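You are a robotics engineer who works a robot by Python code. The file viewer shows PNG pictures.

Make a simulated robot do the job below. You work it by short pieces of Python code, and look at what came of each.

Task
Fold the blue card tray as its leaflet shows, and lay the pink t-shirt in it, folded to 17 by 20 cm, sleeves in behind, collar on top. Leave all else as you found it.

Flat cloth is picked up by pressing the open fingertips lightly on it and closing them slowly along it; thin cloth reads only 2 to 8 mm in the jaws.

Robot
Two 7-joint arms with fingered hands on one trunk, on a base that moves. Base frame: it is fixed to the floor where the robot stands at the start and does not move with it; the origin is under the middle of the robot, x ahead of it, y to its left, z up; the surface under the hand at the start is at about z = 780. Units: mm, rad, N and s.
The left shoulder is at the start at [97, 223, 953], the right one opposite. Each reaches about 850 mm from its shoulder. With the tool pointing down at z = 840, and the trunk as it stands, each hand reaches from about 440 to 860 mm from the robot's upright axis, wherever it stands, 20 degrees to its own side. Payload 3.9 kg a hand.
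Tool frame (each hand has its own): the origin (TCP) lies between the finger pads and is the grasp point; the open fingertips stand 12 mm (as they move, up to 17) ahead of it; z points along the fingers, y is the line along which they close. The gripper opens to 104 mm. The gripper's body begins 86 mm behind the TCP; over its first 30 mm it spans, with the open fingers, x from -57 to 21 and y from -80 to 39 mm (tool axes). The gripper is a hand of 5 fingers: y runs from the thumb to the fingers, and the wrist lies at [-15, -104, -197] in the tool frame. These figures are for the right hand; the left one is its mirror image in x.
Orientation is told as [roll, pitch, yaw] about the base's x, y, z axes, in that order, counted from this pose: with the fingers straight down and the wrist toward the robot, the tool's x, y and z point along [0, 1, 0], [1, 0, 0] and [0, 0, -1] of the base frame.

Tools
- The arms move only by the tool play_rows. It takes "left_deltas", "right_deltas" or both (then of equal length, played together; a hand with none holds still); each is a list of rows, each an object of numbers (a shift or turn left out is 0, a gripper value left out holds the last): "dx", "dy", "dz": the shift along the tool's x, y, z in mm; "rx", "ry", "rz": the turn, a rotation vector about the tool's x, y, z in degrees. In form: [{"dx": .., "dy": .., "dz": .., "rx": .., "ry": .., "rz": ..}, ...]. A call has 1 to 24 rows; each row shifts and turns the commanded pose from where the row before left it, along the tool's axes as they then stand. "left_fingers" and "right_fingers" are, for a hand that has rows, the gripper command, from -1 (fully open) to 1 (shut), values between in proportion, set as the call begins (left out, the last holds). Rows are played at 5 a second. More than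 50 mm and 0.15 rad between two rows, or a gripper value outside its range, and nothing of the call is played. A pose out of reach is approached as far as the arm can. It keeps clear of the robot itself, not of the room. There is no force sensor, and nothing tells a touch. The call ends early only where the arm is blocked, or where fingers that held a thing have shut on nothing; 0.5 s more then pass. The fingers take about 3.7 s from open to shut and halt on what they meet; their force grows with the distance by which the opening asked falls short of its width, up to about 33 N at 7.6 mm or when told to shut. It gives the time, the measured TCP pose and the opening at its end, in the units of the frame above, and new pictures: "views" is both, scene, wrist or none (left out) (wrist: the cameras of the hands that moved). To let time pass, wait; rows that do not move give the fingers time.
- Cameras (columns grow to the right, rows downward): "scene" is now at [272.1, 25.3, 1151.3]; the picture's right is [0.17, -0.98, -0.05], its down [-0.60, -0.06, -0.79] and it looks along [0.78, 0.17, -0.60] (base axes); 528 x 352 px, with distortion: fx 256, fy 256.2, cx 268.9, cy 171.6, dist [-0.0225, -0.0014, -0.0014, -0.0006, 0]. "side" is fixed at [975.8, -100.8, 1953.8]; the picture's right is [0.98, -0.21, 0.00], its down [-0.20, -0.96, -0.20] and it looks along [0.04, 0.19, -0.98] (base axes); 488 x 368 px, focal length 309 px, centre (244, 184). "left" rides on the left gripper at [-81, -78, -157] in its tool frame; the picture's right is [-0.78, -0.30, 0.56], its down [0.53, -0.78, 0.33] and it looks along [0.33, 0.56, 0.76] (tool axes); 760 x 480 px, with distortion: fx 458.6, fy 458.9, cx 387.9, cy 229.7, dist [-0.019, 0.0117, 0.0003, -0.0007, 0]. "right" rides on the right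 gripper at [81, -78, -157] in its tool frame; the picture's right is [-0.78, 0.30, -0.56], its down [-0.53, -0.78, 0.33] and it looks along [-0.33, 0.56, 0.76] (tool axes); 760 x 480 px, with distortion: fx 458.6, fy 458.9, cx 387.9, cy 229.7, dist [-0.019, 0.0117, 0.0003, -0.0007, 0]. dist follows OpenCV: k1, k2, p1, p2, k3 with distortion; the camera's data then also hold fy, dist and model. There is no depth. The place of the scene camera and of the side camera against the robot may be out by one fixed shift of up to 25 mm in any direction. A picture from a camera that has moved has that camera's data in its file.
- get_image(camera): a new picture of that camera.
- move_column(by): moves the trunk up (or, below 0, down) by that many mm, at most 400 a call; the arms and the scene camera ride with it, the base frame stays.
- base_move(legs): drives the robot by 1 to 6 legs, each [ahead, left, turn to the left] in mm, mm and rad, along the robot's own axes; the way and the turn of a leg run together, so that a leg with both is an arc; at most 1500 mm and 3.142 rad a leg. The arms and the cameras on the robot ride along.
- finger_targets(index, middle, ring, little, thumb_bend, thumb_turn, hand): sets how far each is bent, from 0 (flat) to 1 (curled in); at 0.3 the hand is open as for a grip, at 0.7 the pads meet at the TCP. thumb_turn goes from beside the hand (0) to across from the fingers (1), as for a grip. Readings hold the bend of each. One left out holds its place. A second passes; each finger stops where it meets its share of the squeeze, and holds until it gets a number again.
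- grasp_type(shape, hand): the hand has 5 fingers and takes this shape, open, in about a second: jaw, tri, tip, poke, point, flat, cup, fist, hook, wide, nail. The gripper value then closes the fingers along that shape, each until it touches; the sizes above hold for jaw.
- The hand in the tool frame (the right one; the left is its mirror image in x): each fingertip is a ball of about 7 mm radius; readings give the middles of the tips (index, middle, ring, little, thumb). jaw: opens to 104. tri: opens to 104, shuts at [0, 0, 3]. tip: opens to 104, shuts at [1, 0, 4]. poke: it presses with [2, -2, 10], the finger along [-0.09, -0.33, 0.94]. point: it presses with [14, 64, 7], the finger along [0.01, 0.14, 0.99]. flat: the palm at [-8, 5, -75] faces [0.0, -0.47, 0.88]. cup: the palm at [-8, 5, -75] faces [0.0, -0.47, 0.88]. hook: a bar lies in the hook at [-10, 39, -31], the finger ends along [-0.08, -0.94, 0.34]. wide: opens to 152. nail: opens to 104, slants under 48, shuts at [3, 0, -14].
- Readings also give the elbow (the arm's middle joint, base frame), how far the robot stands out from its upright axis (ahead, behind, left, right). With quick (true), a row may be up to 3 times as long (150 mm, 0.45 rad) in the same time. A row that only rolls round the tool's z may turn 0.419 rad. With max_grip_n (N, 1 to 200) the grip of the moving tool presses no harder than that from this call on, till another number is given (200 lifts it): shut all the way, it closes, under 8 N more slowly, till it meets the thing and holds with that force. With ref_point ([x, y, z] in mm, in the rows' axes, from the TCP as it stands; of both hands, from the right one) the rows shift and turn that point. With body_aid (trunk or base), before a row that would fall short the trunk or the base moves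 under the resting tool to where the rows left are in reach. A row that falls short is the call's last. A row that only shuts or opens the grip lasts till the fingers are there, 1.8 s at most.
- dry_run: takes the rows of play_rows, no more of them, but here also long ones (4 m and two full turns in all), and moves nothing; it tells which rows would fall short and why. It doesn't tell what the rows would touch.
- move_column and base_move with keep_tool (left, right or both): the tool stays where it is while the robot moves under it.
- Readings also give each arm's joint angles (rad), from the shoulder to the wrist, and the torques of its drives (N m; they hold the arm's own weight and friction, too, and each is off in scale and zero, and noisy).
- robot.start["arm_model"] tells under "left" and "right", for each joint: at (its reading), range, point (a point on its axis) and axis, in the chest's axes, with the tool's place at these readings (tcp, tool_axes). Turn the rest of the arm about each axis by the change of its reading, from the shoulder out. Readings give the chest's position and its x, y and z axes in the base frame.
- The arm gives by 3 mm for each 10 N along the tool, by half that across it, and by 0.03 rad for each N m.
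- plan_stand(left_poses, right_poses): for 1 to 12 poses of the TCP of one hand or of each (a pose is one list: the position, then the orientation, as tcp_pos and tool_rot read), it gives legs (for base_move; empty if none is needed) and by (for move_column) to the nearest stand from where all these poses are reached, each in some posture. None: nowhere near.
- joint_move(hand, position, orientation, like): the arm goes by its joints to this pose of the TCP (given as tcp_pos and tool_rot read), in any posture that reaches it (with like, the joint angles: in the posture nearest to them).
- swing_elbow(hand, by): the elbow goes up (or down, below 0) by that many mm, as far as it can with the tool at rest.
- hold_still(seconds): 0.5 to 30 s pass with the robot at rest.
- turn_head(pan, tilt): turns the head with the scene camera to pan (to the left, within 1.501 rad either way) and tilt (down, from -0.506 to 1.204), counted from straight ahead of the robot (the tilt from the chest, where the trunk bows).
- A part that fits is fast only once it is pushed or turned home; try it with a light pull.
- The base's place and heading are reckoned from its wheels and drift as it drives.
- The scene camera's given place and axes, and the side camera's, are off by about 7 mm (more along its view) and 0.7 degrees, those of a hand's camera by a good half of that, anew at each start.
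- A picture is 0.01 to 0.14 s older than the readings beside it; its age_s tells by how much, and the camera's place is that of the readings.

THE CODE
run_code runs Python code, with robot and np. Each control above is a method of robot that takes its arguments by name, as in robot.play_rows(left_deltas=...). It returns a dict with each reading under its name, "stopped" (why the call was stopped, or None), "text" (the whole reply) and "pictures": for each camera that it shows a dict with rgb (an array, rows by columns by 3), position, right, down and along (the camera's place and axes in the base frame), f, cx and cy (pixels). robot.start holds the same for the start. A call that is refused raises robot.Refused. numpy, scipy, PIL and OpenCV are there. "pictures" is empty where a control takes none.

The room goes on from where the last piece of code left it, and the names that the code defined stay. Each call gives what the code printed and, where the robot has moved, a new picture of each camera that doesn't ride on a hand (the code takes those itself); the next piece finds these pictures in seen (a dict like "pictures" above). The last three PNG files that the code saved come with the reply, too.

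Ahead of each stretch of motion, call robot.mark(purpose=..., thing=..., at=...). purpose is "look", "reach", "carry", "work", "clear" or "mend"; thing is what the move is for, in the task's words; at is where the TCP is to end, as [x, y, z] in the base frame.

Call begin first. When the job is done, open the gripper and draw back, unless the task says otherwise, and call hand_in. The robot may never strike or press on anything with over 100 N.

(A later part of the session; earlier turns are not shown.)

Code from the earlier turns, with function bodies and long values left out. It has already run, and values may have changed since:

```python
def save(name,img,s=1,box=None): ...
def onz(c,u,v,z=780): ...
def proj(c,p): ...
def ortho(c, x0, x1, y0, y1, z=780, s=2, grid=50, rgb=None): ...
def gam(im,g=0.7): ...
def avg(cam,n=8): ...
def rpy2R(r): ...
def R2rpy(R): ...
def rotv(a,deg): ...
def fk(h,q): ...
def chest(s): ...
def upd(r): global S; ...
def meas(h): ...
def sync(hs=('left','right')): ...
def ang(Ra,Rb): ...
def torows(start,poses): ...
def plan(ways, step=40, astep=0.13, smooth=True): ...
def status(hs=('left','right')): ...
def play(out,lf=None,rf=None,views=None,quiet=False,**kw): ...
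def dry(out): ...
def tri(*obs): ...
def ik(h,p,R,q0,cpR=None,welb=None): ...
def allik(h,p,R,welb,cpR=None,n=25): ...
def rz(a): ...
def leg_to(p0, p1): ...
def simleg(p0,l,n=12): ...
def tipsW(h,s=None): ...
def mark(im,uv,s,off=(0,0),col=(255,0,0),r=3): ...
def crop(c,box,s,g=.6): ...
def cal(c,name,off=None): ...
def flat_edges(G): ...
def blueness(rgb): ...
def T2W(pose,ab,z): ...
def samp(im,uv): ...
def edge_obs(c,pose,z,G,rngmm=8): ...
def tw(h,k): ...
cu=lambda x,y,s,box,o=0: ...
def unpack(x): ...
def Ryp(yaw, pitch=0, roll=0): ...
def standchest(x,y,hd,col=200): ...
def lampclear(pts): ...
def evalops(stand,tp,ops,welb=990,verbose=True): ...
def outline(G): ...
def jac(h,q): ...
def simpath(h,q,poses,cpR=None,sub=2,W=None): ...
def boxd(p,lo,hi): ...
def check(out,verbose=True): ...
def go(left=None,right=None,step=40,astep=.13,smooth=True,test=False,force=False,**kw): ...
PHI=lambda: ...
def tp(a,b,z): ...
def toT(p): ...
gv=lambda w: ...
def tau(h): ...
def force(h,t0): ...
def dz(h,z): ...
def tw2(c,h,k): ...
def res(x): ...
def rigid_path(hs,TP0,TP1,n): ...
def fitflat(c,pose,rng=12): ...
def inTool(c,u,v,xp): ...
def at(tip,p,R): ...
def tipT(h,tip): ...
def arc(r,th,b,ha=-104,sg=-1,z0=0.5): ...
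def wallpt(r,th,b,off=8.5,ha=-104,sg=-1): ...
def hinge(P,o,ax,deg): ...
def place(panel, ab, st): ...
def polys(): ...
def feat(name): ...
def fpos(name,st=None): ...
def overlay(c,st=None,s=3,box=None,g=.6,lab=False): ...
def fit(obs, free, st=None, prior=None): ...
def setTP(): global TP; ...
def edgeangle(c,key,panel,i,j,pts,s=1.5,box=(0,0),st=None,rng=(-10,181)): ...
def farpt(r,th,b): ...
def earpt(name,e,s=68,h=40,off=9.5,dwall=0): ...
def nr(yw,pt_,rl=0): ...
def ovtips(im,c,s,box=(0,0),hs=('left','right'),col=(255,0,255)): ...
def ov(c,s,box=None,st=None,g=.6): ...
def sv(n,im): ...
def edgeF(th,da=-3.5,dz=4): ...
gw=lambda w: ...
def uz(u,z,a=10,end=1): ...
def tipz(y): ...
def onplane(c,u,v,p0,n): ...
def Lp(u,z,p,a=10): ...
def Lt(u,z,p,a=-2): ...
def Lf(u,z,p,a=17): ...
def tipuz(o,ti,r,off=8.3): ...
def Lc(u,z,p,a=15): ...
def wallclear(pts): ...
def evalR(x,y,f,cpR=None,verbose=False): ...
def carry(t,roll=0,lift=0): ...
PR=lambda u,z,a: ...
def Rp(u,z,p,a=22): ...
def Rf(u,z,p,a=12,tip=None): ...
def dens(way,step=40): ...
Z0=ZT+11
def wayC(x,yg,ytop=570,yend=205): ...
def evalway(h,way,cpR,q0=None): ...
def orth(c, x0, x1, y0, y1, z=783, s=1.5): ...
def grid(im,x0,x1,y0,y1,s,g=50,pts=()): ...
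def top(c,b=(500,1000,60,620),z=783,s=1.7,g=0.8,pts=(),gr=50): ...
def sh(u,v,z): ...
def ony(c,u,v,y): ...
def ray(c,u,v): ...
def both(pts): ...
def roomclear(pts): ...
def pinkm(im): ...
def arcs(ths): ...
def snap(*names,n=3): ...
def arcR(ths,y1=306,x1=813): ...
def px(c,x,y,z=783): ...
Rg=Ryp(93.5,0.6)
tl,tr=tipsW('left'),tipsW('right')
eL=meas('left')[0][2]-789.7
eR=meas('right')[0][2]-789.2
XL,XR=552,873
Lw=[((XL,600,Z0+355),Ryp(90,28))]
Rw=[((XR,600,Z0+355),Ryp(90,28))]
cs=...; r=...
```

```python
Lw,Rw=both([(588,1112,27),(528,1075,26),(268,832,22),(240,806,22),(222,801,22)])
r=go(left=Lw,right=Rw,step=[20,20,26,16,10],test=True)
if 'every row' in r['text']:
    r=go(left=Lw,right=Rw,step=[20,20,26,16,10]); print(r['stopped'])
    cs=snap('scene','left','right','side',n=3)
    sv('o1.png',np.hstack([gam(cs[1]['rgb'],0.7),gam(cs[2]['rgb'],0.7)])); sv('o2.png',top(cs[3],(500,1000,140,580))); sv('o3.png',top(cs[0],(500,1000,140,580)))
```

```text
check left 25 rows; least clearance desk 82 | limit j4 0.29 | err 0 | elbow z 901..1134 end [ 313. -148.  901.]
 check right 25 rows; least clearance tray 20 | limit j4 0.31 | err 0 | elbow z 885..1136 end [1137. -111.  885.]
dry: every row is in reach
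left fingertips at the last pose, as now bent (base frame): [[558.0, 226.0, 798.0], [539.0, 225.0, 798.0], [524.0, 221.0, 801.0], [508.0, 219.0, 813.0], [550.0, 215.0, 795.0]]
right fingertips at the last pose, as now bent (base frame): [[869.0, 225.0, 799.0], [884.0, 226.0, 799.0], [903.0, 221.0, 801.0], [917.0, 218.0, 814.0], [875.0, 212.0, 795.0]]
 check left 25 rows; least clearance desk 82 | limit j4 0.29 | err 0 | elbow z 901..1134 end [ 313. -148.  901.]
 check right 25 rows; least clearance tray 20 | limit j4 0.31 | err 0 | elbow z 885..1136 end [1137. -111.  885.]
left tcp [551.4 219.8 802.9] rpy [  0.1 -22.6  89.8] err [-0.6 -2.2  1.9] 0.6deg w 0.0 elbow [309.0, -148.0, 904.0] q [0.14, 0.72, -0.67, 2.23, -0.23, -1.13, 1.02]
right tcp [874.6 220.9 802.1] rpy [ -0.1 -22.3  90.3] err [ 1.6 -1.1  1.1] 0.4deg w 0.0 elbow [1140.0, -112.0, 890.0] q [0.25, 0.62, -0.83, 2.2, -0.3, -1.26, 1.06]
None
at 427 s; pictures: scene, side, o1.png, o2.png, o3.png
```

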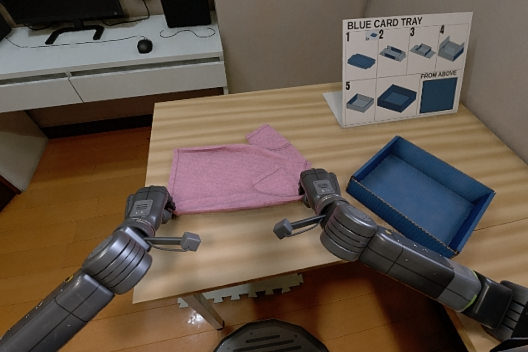

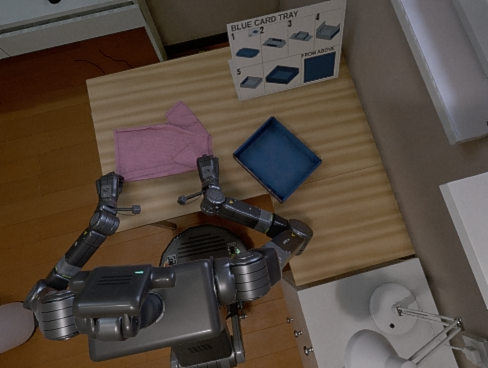

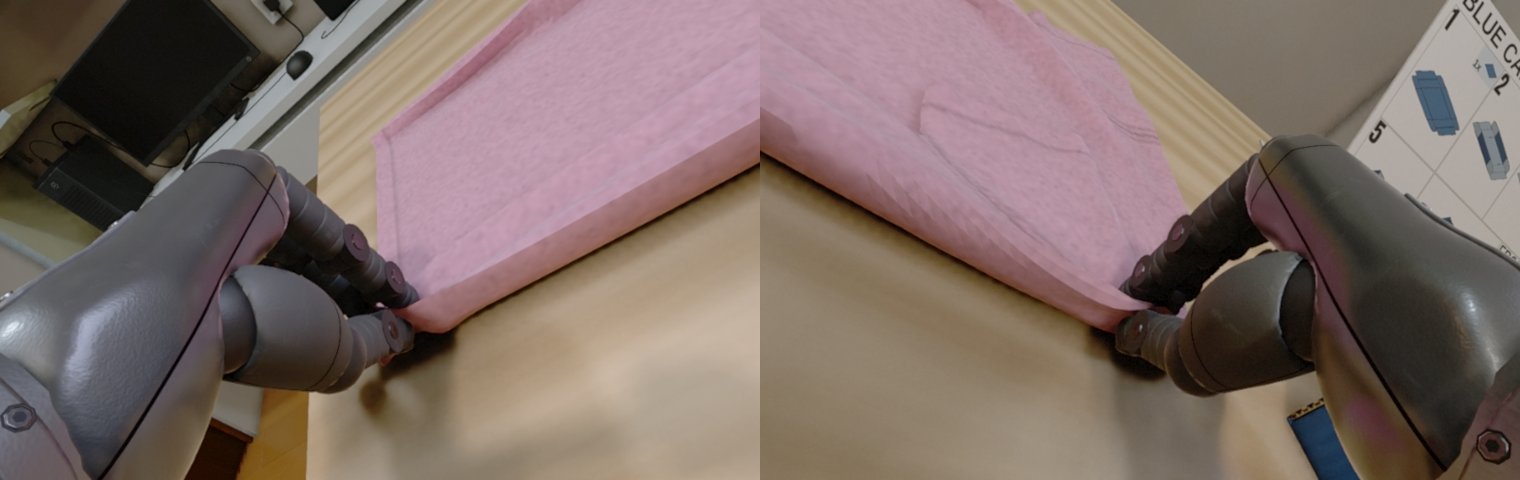

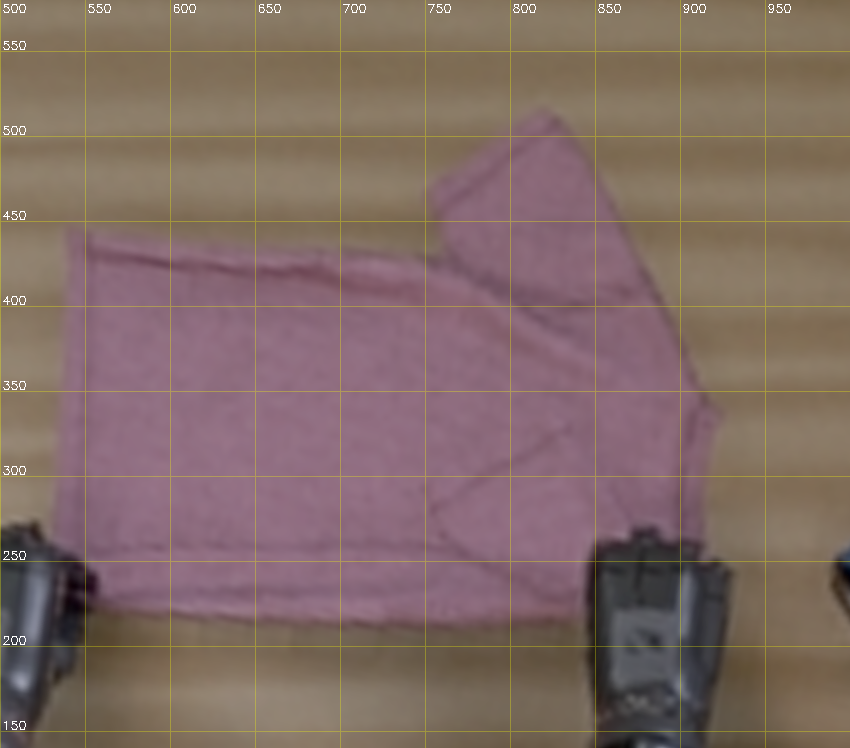

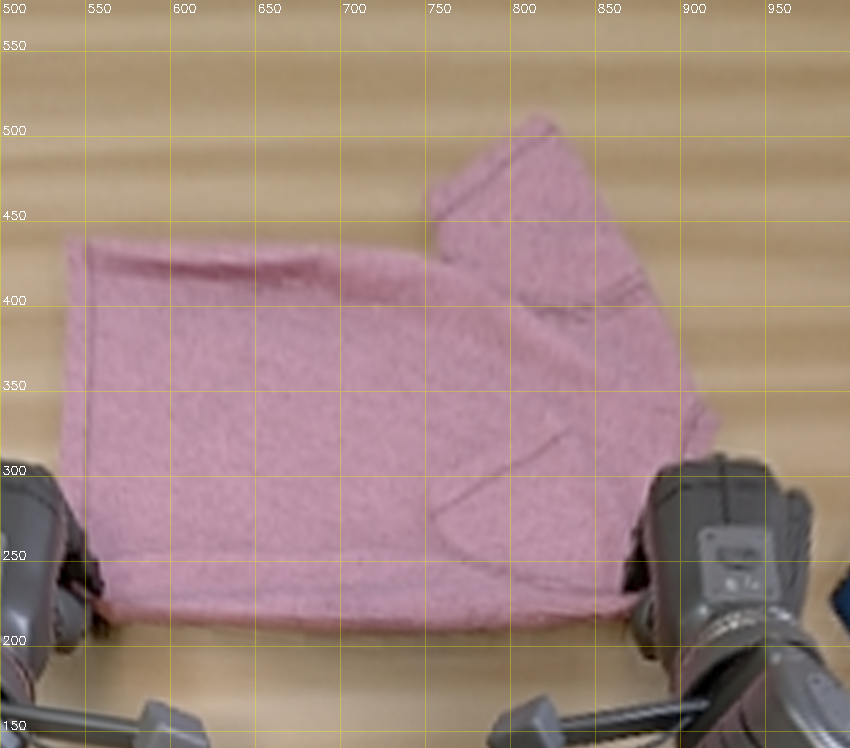

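```python
robot.mark(purpose='clear',thing='pink t-shirt',at=[XR,215,860])
Lw,Rw=both([(201,807,18),(199,822,16),(215,860,12)])
r=go(left=Lw,right=Rw,step=[3.5,8,20],lf=gv(36),rf=gv(36),smooth=False); print(r['stopped'])
cs=snap('scene','left','right','side',n=4)
sv('o1.png',np.hstack([gam(cs[1]['rgb'],0.7),gam(cs[2]['rgb'],0.7)])); sv('o2.png',top(cs[3],(500,1000,140,580))); sv('o3.png',top(cs[0],(500,1000,140,580)))
def edges(c,xs,y0=150,y1=560,z=786):
    out=[]
    for x in xs:
        im=orth(c,x-3,x+3,y0,y1,z=z,s=2); m=pinkm(im).mean(1); ys=y1-np.arange(len(m))/2
        k=[i for i in np.where(m>-0.012)[0] if im[i].mean()>40 and (im[i,:,0].mean()-im[i,:,1].mean())>18]
        if len(k): out.append('%d: %.0f..%.0f'%(x,ys[max(k)],ys[min(k)]))
    return ' | '.join(out)
for nm,c in zip(['scene','left','right','side'],cs): print(nm,edges(c,(560,600,650,700,740,800,840)))
```

```text
check left 12 rows; least clearance desk 87 | limit j4 0.19 | err 0 | elbow z 905..919 end [310. -95. 919.]
 check right 12 rows; least clearance desk 33 | limit j4 0.21 | err 0 | elbow z 887..898 end [1125.  -61.  898.]
left tcp [551.1 214.1 859.9] rpy [  0.2 -12.3  89.9] err [-0.9 -0.9 -0.1] 0.4deg w 37.2 elbow [308.0, -94.0, 918.0] q [0.36, 0.72, -0.62, 2.34, 0.15, -1.47, 0.88]
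right tcp [874.5 214.1 860.8] rpy [ -0.5 -12.3  90.3] err [ 1.5 -0.9  0.8] 0.6deg w 36.2 elbow [1128.0, -62.0, 900.0] q [0.44, 0.58, -0.75, 2.32, 0.04, -1.59, 0.9]
None
scene 560: 202..436 | 600: 198..434 | 650: 198..434 | 700: 198..432 | 740: 200..428 | 800: 200..499 | 840: 203..483
left 560: 203..442 | 600: 200..442 | 650: 200..445 | 700: 221..446 | 740: 276..400
right 700: 250..416 | 740: 202..440 | 800: 204..502 | 840: 206..486
side 560: 206..442 | 600: 206..438 | 650: 204..434 | 700: 204..432 | 740: 204..428 | 800: 205..502 | 840: 281..494
at 430 s; pictures: scene, side, o1.png, o2.png, o3.png
```

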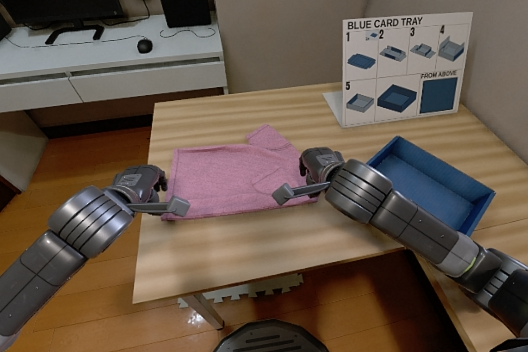

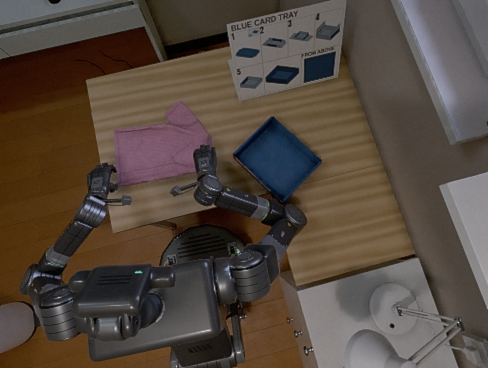

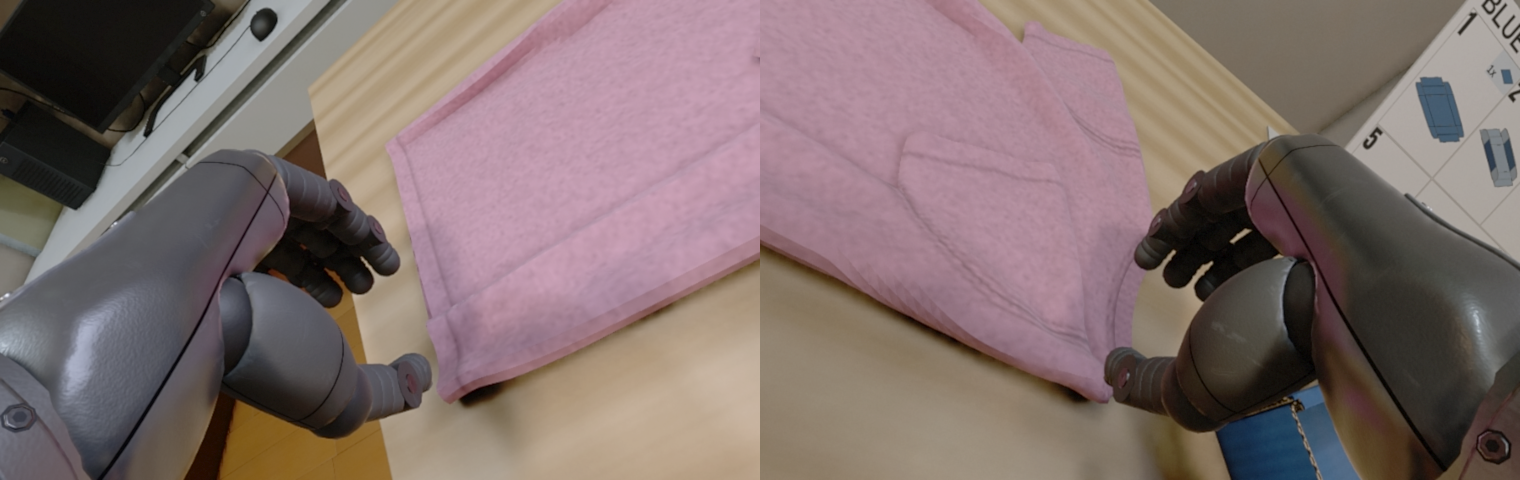

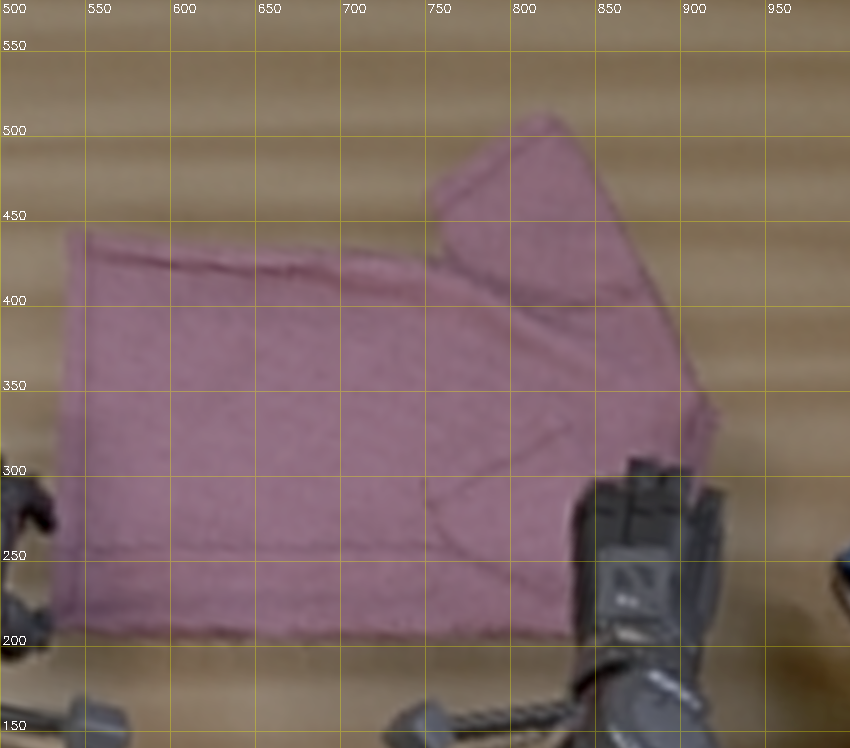

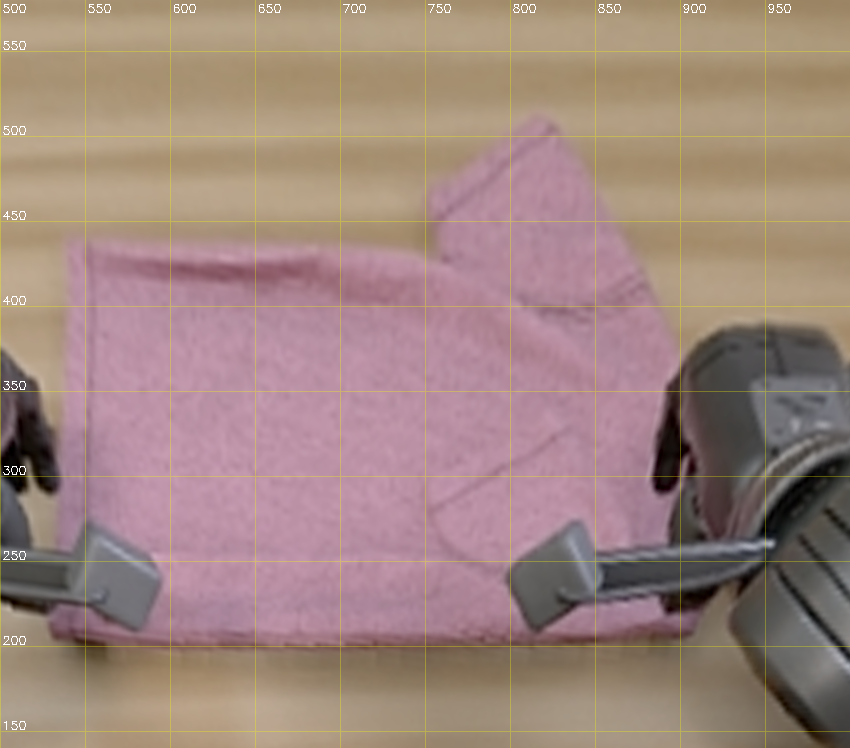

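```python
Rg=Ryp(90,0.6)
robot.mark(purpose='reach',thing='pink t-shirt, far seam at the hem and far sleeve',at=[812,470,790])
Lw=[((578,405,855),Ryp(88,2)),((580,422,818),Ryp(87,0.6))]
Rw=[((816,450,855),Ryp(94,2)),((812,470,818),Ryp(96,0.6))]
r=go(left=Lw,right=Rw,step=[40,16],test=True)
if 'every row' in r['text']:
    r=go(left=Lw,right=Rw,step=[40,16],lf=gv(30),rf=gv(42)); print(r['stopped'])
    cs2=snap('scene','left','right','side',n=3)
    tl,tr=tipsW('left'),tipsW('right'); print(np.round(tl,1)[[0,1,4]],np.round(tr,1)[[0,1,4]])
    sv('o1.png',np.hstack([gam(cs2[1]['rgb'],0.7),gam(cs2[2]['rgb'],0.7)]))
    sv('o2.png',np.hstack([top(cs2[1],(510,690,360,500),z=790,s=4,pts=tl,gr=20),top(cs2[2],(720,880,400,540),z=787,s=4,pts=tr,gr=20)]))
```

```text
check left 11 rows; least clearance desk 111 | limit j4 0.32 | err 0 | elbow z 919..960 end [419.  54. 956.]
 check right 11 rows; least clearance tray 22 | limit j4 0.37 | err 0 | elbow z 903..989 end [978.  98. 988.]
dry: every row is in reach
left fingertips at the last pose, as now bent (base frame): [[586.0, 446.0, 816.0], [570.0, 447.0, 816.0], [554.0, 449.0, 820.0], [538.0, 451.0, 832.0], [578.0, 395.0, 816.0]]
right fingertips at the last pose, as now bent (base frame): [[804.0, 493.0, 816.0], [821.0, 496.0, 816.0], [837.0, 496.0, 820.0], [852.0, 501.0, 832.0], [816.0, 443.0, 816.0]]
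 check left 11 rows; least clearance desk 111 | limit j4 0.32 | err 0 | elbow z 919..960 end [419.  54. 956.]
 check right 11 rows; least clearance tray 22 | limit j4 0.37 | err 0 | elbow z 903..989 end [978.  98. 988.]
left tcp [580.  421.2 819.9] rpy [ 0.1 -1.1 87. ] err [ 0.  -0.8  1.9] 0.5deg w 29.0 elbow [416.0, 53.0, 954.0] q [0.87, 0.34, -0.7, 1.35, 0.41, -1.24, 0.51]
right tcp [813.  468.8 819.5] rpy [-0.4 -0.8 96.3] err [ 1.  -1.2  1.5] 0.5deg w 40.5 elbow [982.0, 96.0, 984.0] q [1.02, 0.11, -0.74, 0.99, 0.36, -1.13, 0.46]
None
[[587.1 443.3 816.3]
 [570.9 443.8 816.2]
 [578.9 398.3 817.2]] [[803.9 496.  816.5]
 [821.1 497.6 816.7]
 [816.1 441.2 816.3]]
at 434 s; pictures: scene, side, o1.png, o2.png
```

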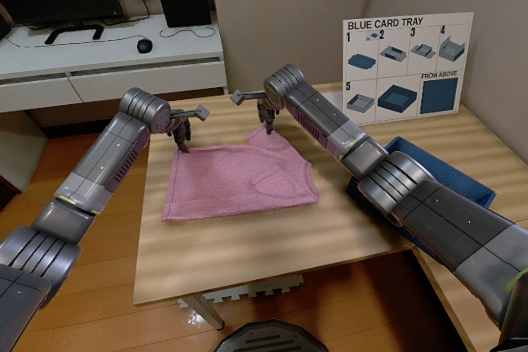

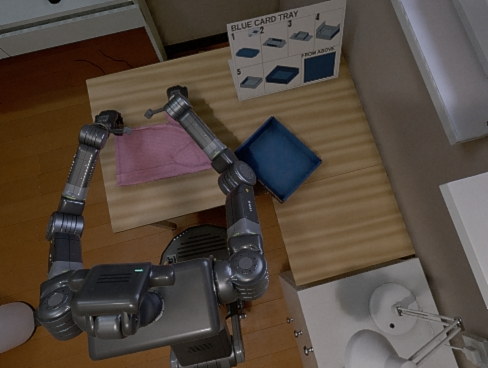

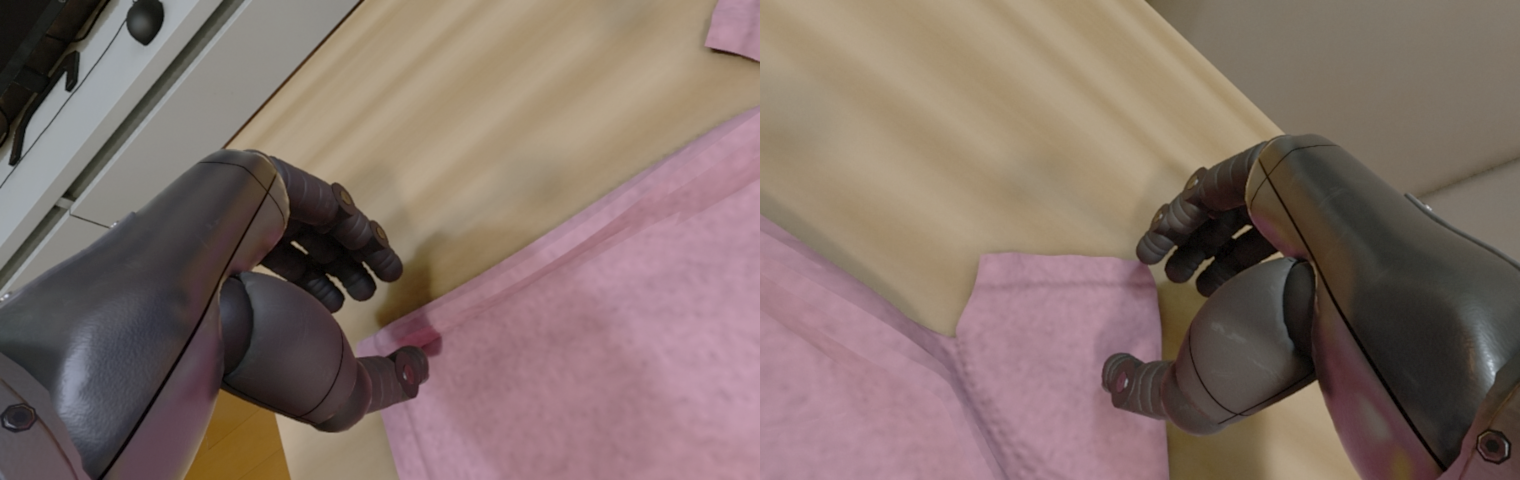

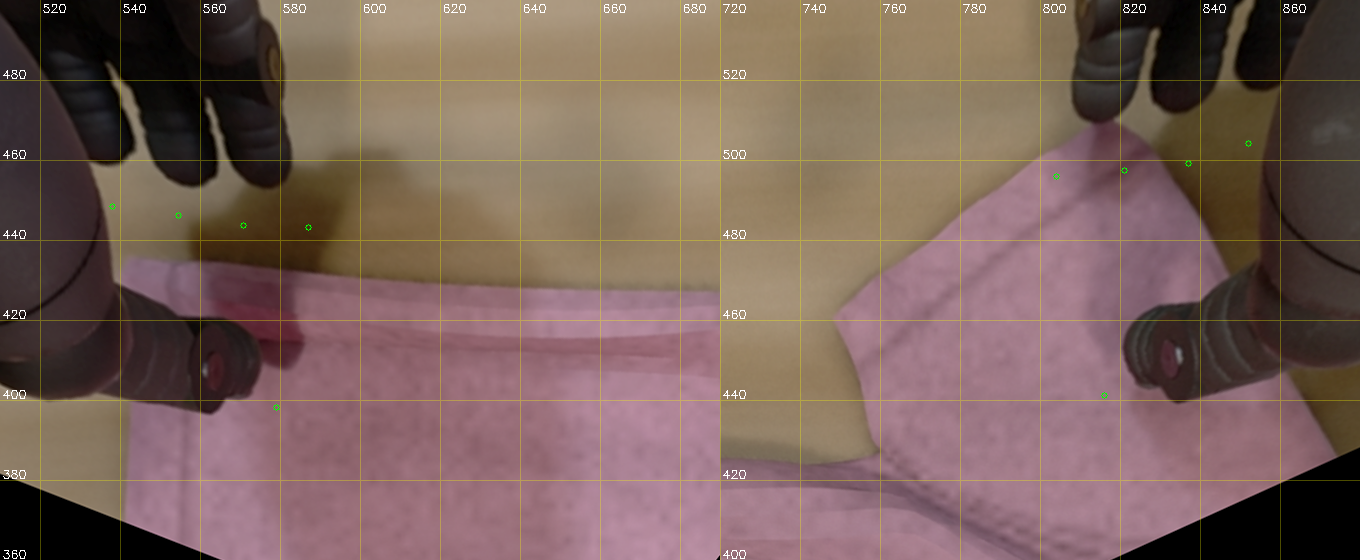

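```python
Lw=[((578,420,799),Ryp(87,0.4)),((578,420,790.2),Ryp(87,0.4))]
Rw=[((810,468,799),Ryp(96,0.5)),((810,468,789.4),Ryp(96,0.5))]
r=go(left=Lw,right=Rw,step=[10,4]); print(r['stopped'])
tl,tr=tipsW('left'),tipsW('right'); print(np.round(tl,1)[[0,1,4]],np.round(tr,1)[[0,1,4]])
eL=meas('left')[0][2]-790.2; eR=meas('right')[0][2]-789.4
c0=snap('left','right',n=2)
if eR>2.5:
    r=robot.play_rows(left_deltas=[{}],right_deltas=[{}],left_fingers=1,right_fingers=1); upd(r); print(r['stopped'],r['time_s'])
    status()
cs=snap('scene','left','right','side',n=3)
sv('o1.png',np.vstack([np.hstack([crop(c[0],(290,210,510,440),2.4),crop(c[1],(270,210,490,440),2.4)]) for c in (c0,cs[1:3])]))
sv('o2.png',top(cs[0],(500,1000,140,580)))
for nm,c in [('scene',cs[0]),('side',cs[3])]: print(nm,edges(c,(560,600,650,700,740,800,840)))
```

```text
check left 5 rows; least clearance desk 96 | limit j2 0.73 | err 0 | elbow z 947..951 end [420.  48. 947.]
 check right 5 rows; least clearance tray 82 | limit j2 0.48 | err 0 | elbow z 978..982 end [973.  94. 978.]
left tcp [578.1 419.6 793.7] rpy [ 0.  -0.9 86.9] err [ 0.1 -0.4  3.5] 0.5deg w 29.2 elbow [418.0, 47.0, 946.0] q [0.83, 0.34, -0.7, 1.3, 0.39, -1.18, 0.51]
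right tcp [811.7 467.  793.8] rpy [-0.4 -0.9 96.3] err [ 1.7 -1.   4.4] 0.7deg w 42.5 elbow [977.0, 92.0, 977.0] q [0.99, 0.09, -0.74, 0.93, 0.34, -1.07, 0.47]
None
[[585.2 441.7 790.1]
 [569.  442.2 790. ]
 [577.  396.7 791. ]] [[802.6 494.2 790.9]
 [820.1 495.6 791.9]
 [814.6 438.2 789.8]]
None 437.7
left tcp [577.7 419.7 792.8] rpy [ 0.  -0.8 86.9] err [-0.3 -0.3  2.6] 0.4deg w 0.0 elbow [418.0, 47.0, 946.0] q [0.83, 0.34, -0.7, 1.3, 0.39, -1.18, 0.5]
right tcp [810.7 467.1 793.8] rpy [-0.3 -0.9 96.3] err [ 0.7 -0.9  4.4] 0.6deg w 0.0 elbow [976.0, 92.0, 976.1] q [0.99, 0.09, -0.74, 0.93, 0.34, -1.07, 0.47]
scene 560: 209..401 | 600: 205..424 | 650: 206..432 | 700: 206..436 | 740: 208..438 | 800: 210..482 | 840: 213..555
side 560: 214..403 | 600: 211..398 | 650: 212..435 | 700: 210..440 | 740: 212..438 | 800: 213..410 | 840: 215..336
at 438 s; pictures: scene, side, o1.png, o2.png
```

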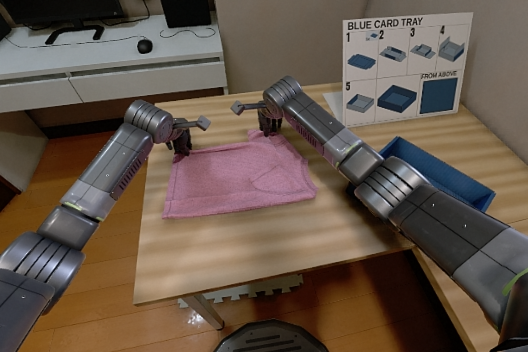

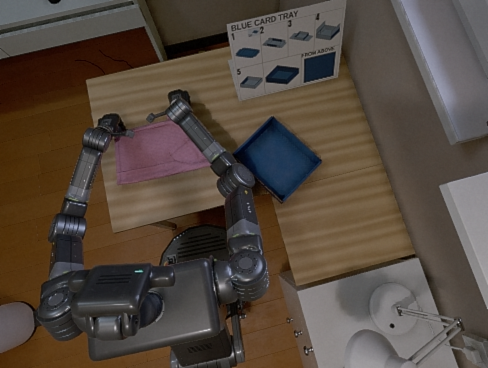

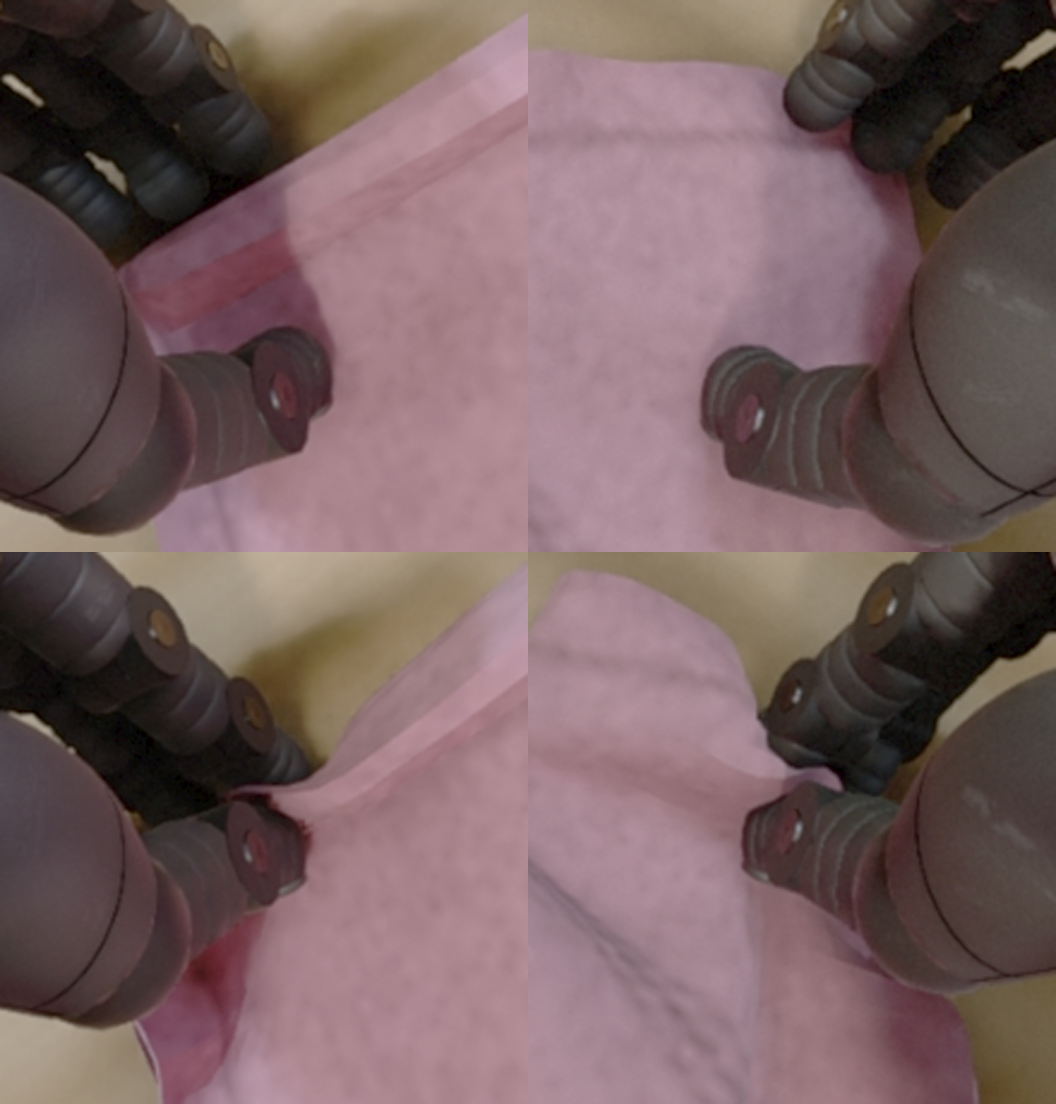

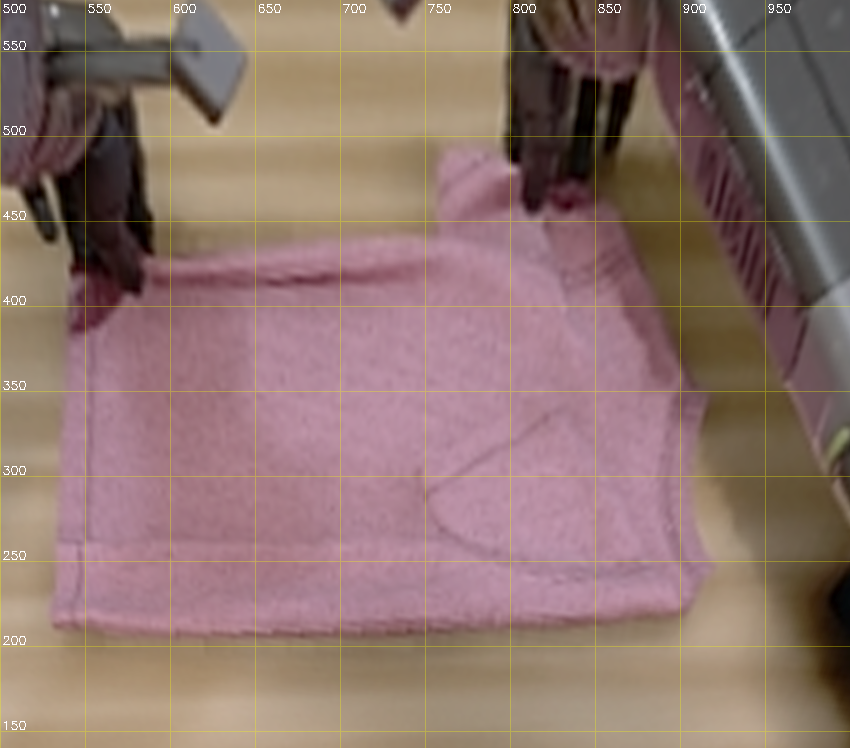

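```python
def arc2(ths):
    L=[];R=[]
    for th in ths:
        t=th/180; c=np.cos(np.radians(th)); s_=np.sin(np.radians(th)); f=(1-c)/2
        L.append(((578+1*f,376+44*c,795+40*s_+12*t),Ryp(87+5*t,0.5+30*t)))
        R.append(((811+11*f+6*s_,387+81*c,795+92*s_+20*t),Ryp(96-8*t,0.5+28*t)))
    return L,R
robot.mark(purpose='work',thing='pink t-shirt, fold the second side and sleeve in',at=[822,306,812])
Lw,Rw=arc2([12,25,40,55,70,85,100,115,128])
r=go(left=Lw,right=Rw,step=26,smooth=False); print(r['stopped'])
cs=snap('scene','left','right','side',n=3)
sv('o1.png',np.hstack([gam(cs[1]['rgb'],0.7),gam(cs[2]['rgb'],0.7)])); sv('o3.png',crop(cs[0],(130,80,370,260),4,0.8)); sv('o2.png',top(cs[3],(500,960,160,460),s=2.2,g=0.6))
```

```text
check left 10 rows; least clearance desk 72 | limit j4 0.65 | err 0 | elbow z 901..946 end [372. -41. 901.]
 check right 10 rows; least clearance tray 32 | limit j2 0.50 | err 0 | elbow z 907..978 end [1063.    6.  907.]
left tcp [578.8 348.2 836.9] rpy [ -0.1 -22.1  90.4] err [-0.  -0.7  1.8] 0.4deg w 0.0 elbow [368.0, -40.0, 901.0] q [0.52, 0.5, -0.68, 1.88, -0.03, -1.14, 0.84]
right tcp [825.4 335.1 883.6] rpy [ -0.1 -20.5  90.5] err [ 0.8 -2.   1.9] 0.2deg w 0.0 elbow [1066.0, 6.0, 908.0] q [0.65, 0.37, -0.78, 1.94, -0.04, -1.4, 0.85]
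None
at 441 s; pictures: scene, side, o1.png, o3.png, o2.png
```

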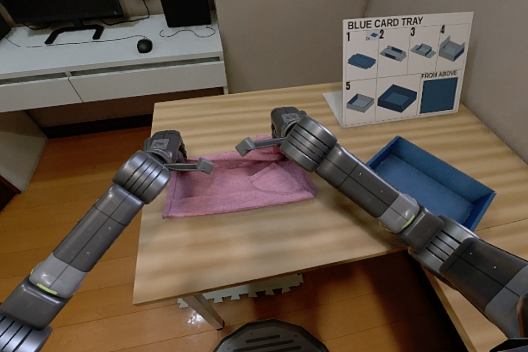

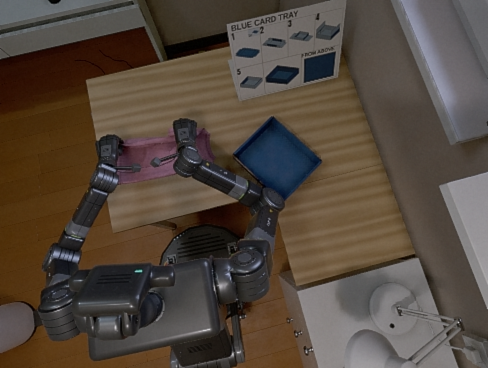

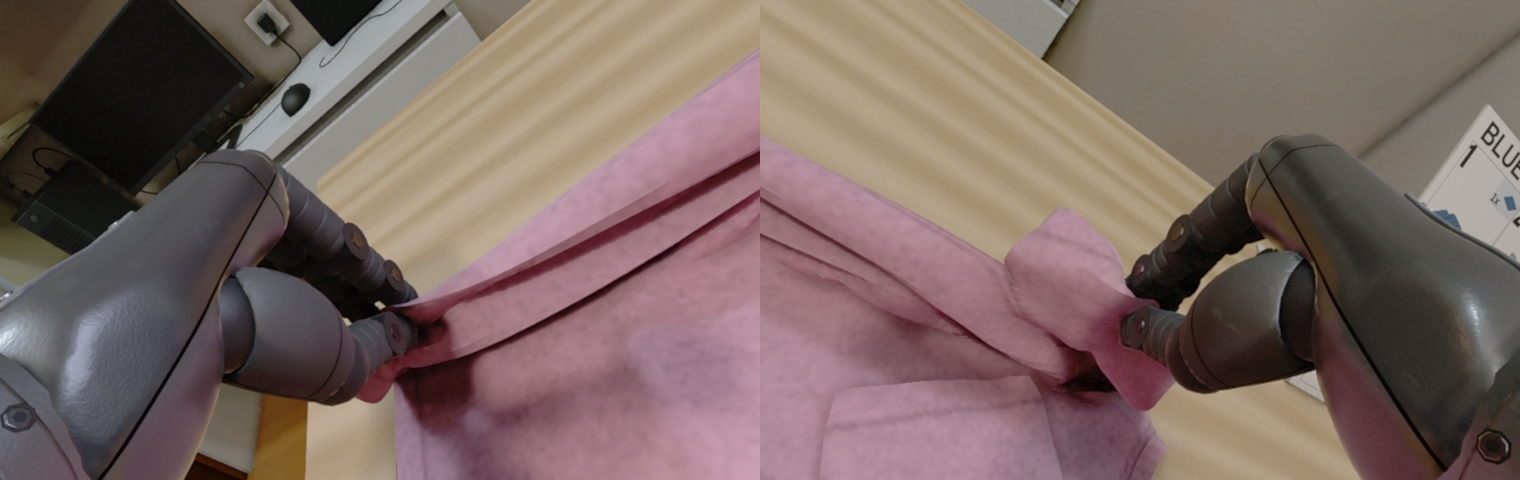

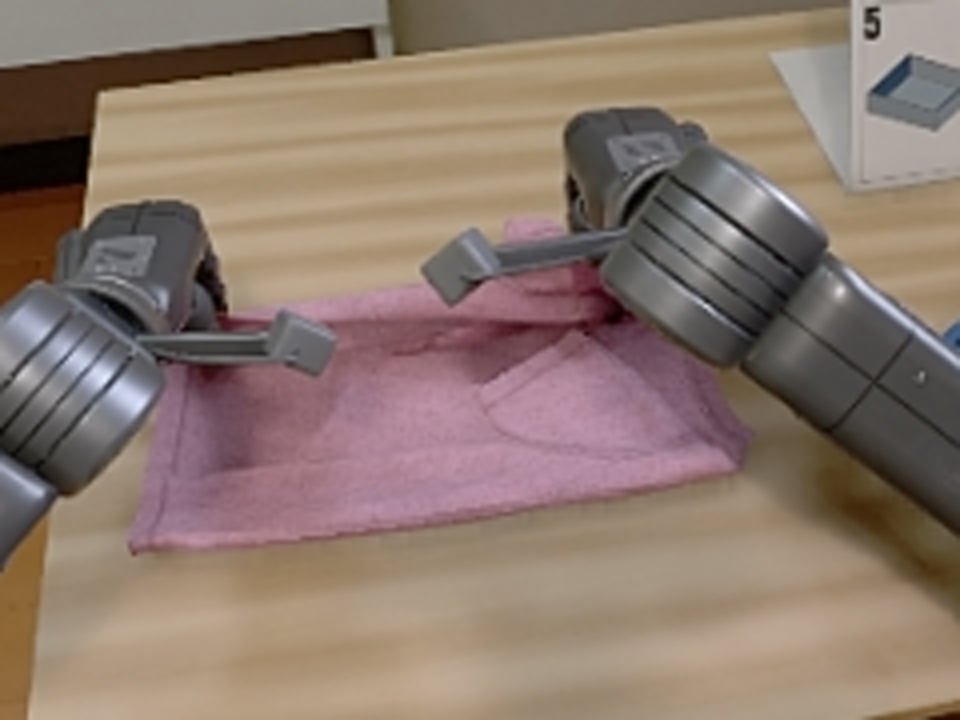

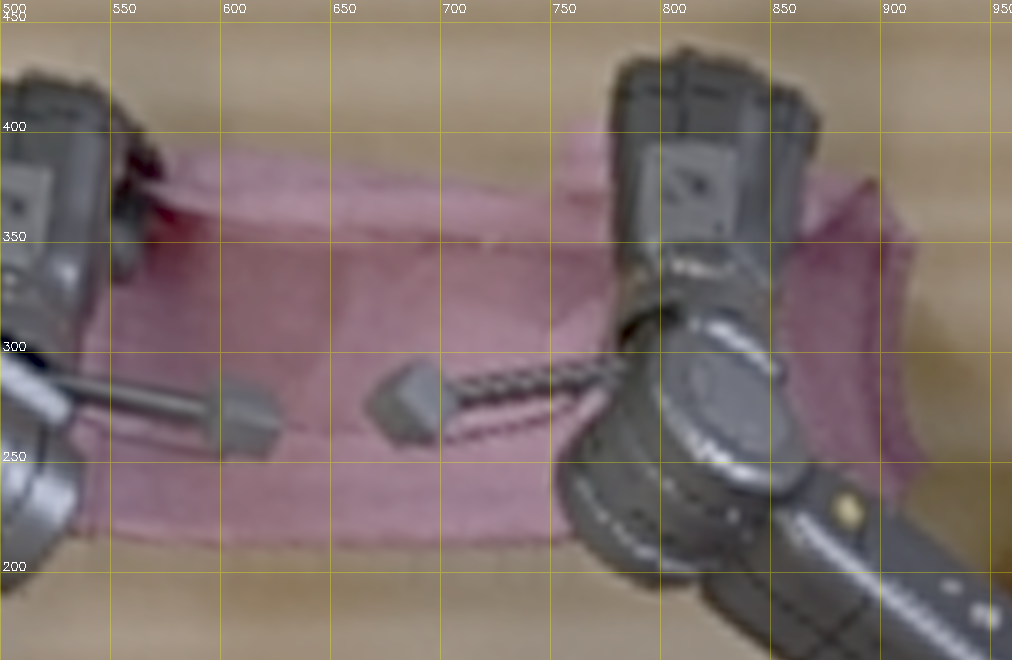

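```python
print('armpit',tri((cs[2],245,262),(cs[3],*px(cs[3],750,372)),(cs[0],130+488/4,80+278/4)))
print('armpit2',tri((cs[2],245,262),(cs[3],*px(cs[3],750,372))))
print('corner',tri((cs[2],300,208),(cs[3],*px(cs[3],760,407))))
sv('o1.png',crop(cs[2],(100,170,440,440),3,0.55)); sv('o2.png',crop(cs[1],(340,40,760,420),2.4,0.55))
```

```text
armpit (array([764.7, 340.9, 855.9]), array([5.6, 1.5, 5.8]))
armpit2 (array([767. , 337.2, 865.8]), array([1.5, 1.5]))
corner (array([776.9, 364.7, 880.7]), array([0.9, 0.9]))
at 441 s; pictures: o1.png, o2.png
```

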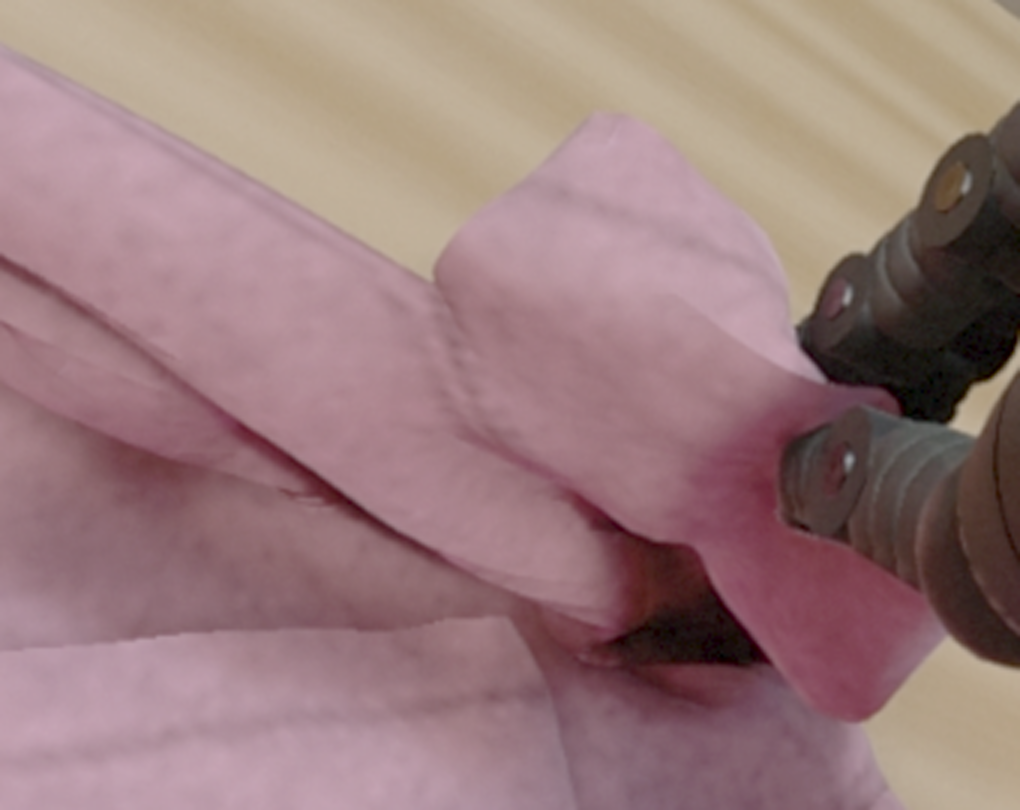

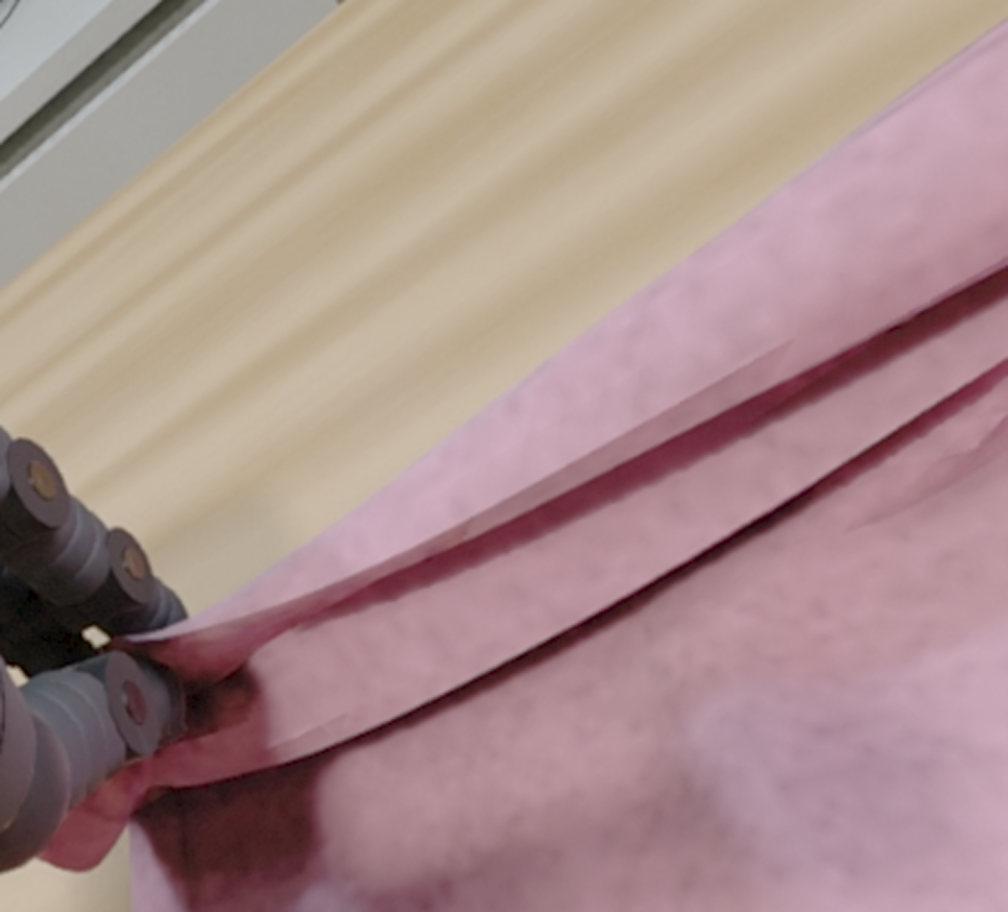

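```python
Lw=[((579,347,822),Ryp(91,27)),((579,343,810),Ryp(91,30))]
Rw=[((826,332,856),Ryp(90,25)),((826,320,828),Ryp(89,28))]
r=go(left=Lw,right=Rw,step=10); print(r['stopped'])
cs=snap('scene','left','right','side',n=3)
sv('o1.png',np.hstack([gam(cs[1]['rgb'],0.7),gam(cs[2]['rgb'],0.7)])); sv('o3.png',crop(cs[0],(130,80,370,260),4,0.8)); sv('o2.png',top(cs[3],(500,960,160,460),s=2.2,g=0.6))
for nm,c in [('scene',cs[0]),('side',cs[3])]: print(nm,edges(c,(560,600,650,700,740,780,840,880)))
```

```text
check left 7 rows; least clearance desk 45 | limit j4 0.65 | err 0 | elbow z 883..898 end [373. -75. 883.]
 check right 7 rows; least clearance tray 29 | limit j4 0.59 | err 0 | elbow z 881..902 end [1073.  -41.  881.]
left tcp [578.7 342.  811.3] rpy [  0.2 -30.3  90.6] err [-0.3 -1.   1.3] 0.5deg w 0.0 elbow [372.0, -76.0, 882.0] q [0.38, 0.49, -0.68, 1.86, -0.29, -0.96, 0.96]
right tcp [827.1 318.3 829.7] rpy [ -0.5 -28.2  89.6] err [ 1.1 -1.7  1.7] 0.6deg w 0.0 elbow [1076.0, -42.0, 883.0] q [0.48, 0.41, -0.86, 1.93, -0.34, -1.21, 1.02]
None
scene 560: 262..318 | 600: 206..386 | 650: 205..384 | 700: 206..378 | 740: 208..373 | 780: 209..380
side 560: 214..394 | 600: 212..392 | 650: 212..386 | 700: 226..378 | 740: 223..374 | 780: 230..379 | 840: 372..381 | 880: 222..382
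at 445 s; pictures: scene, side, o1.png, o3.png, o2.png
```

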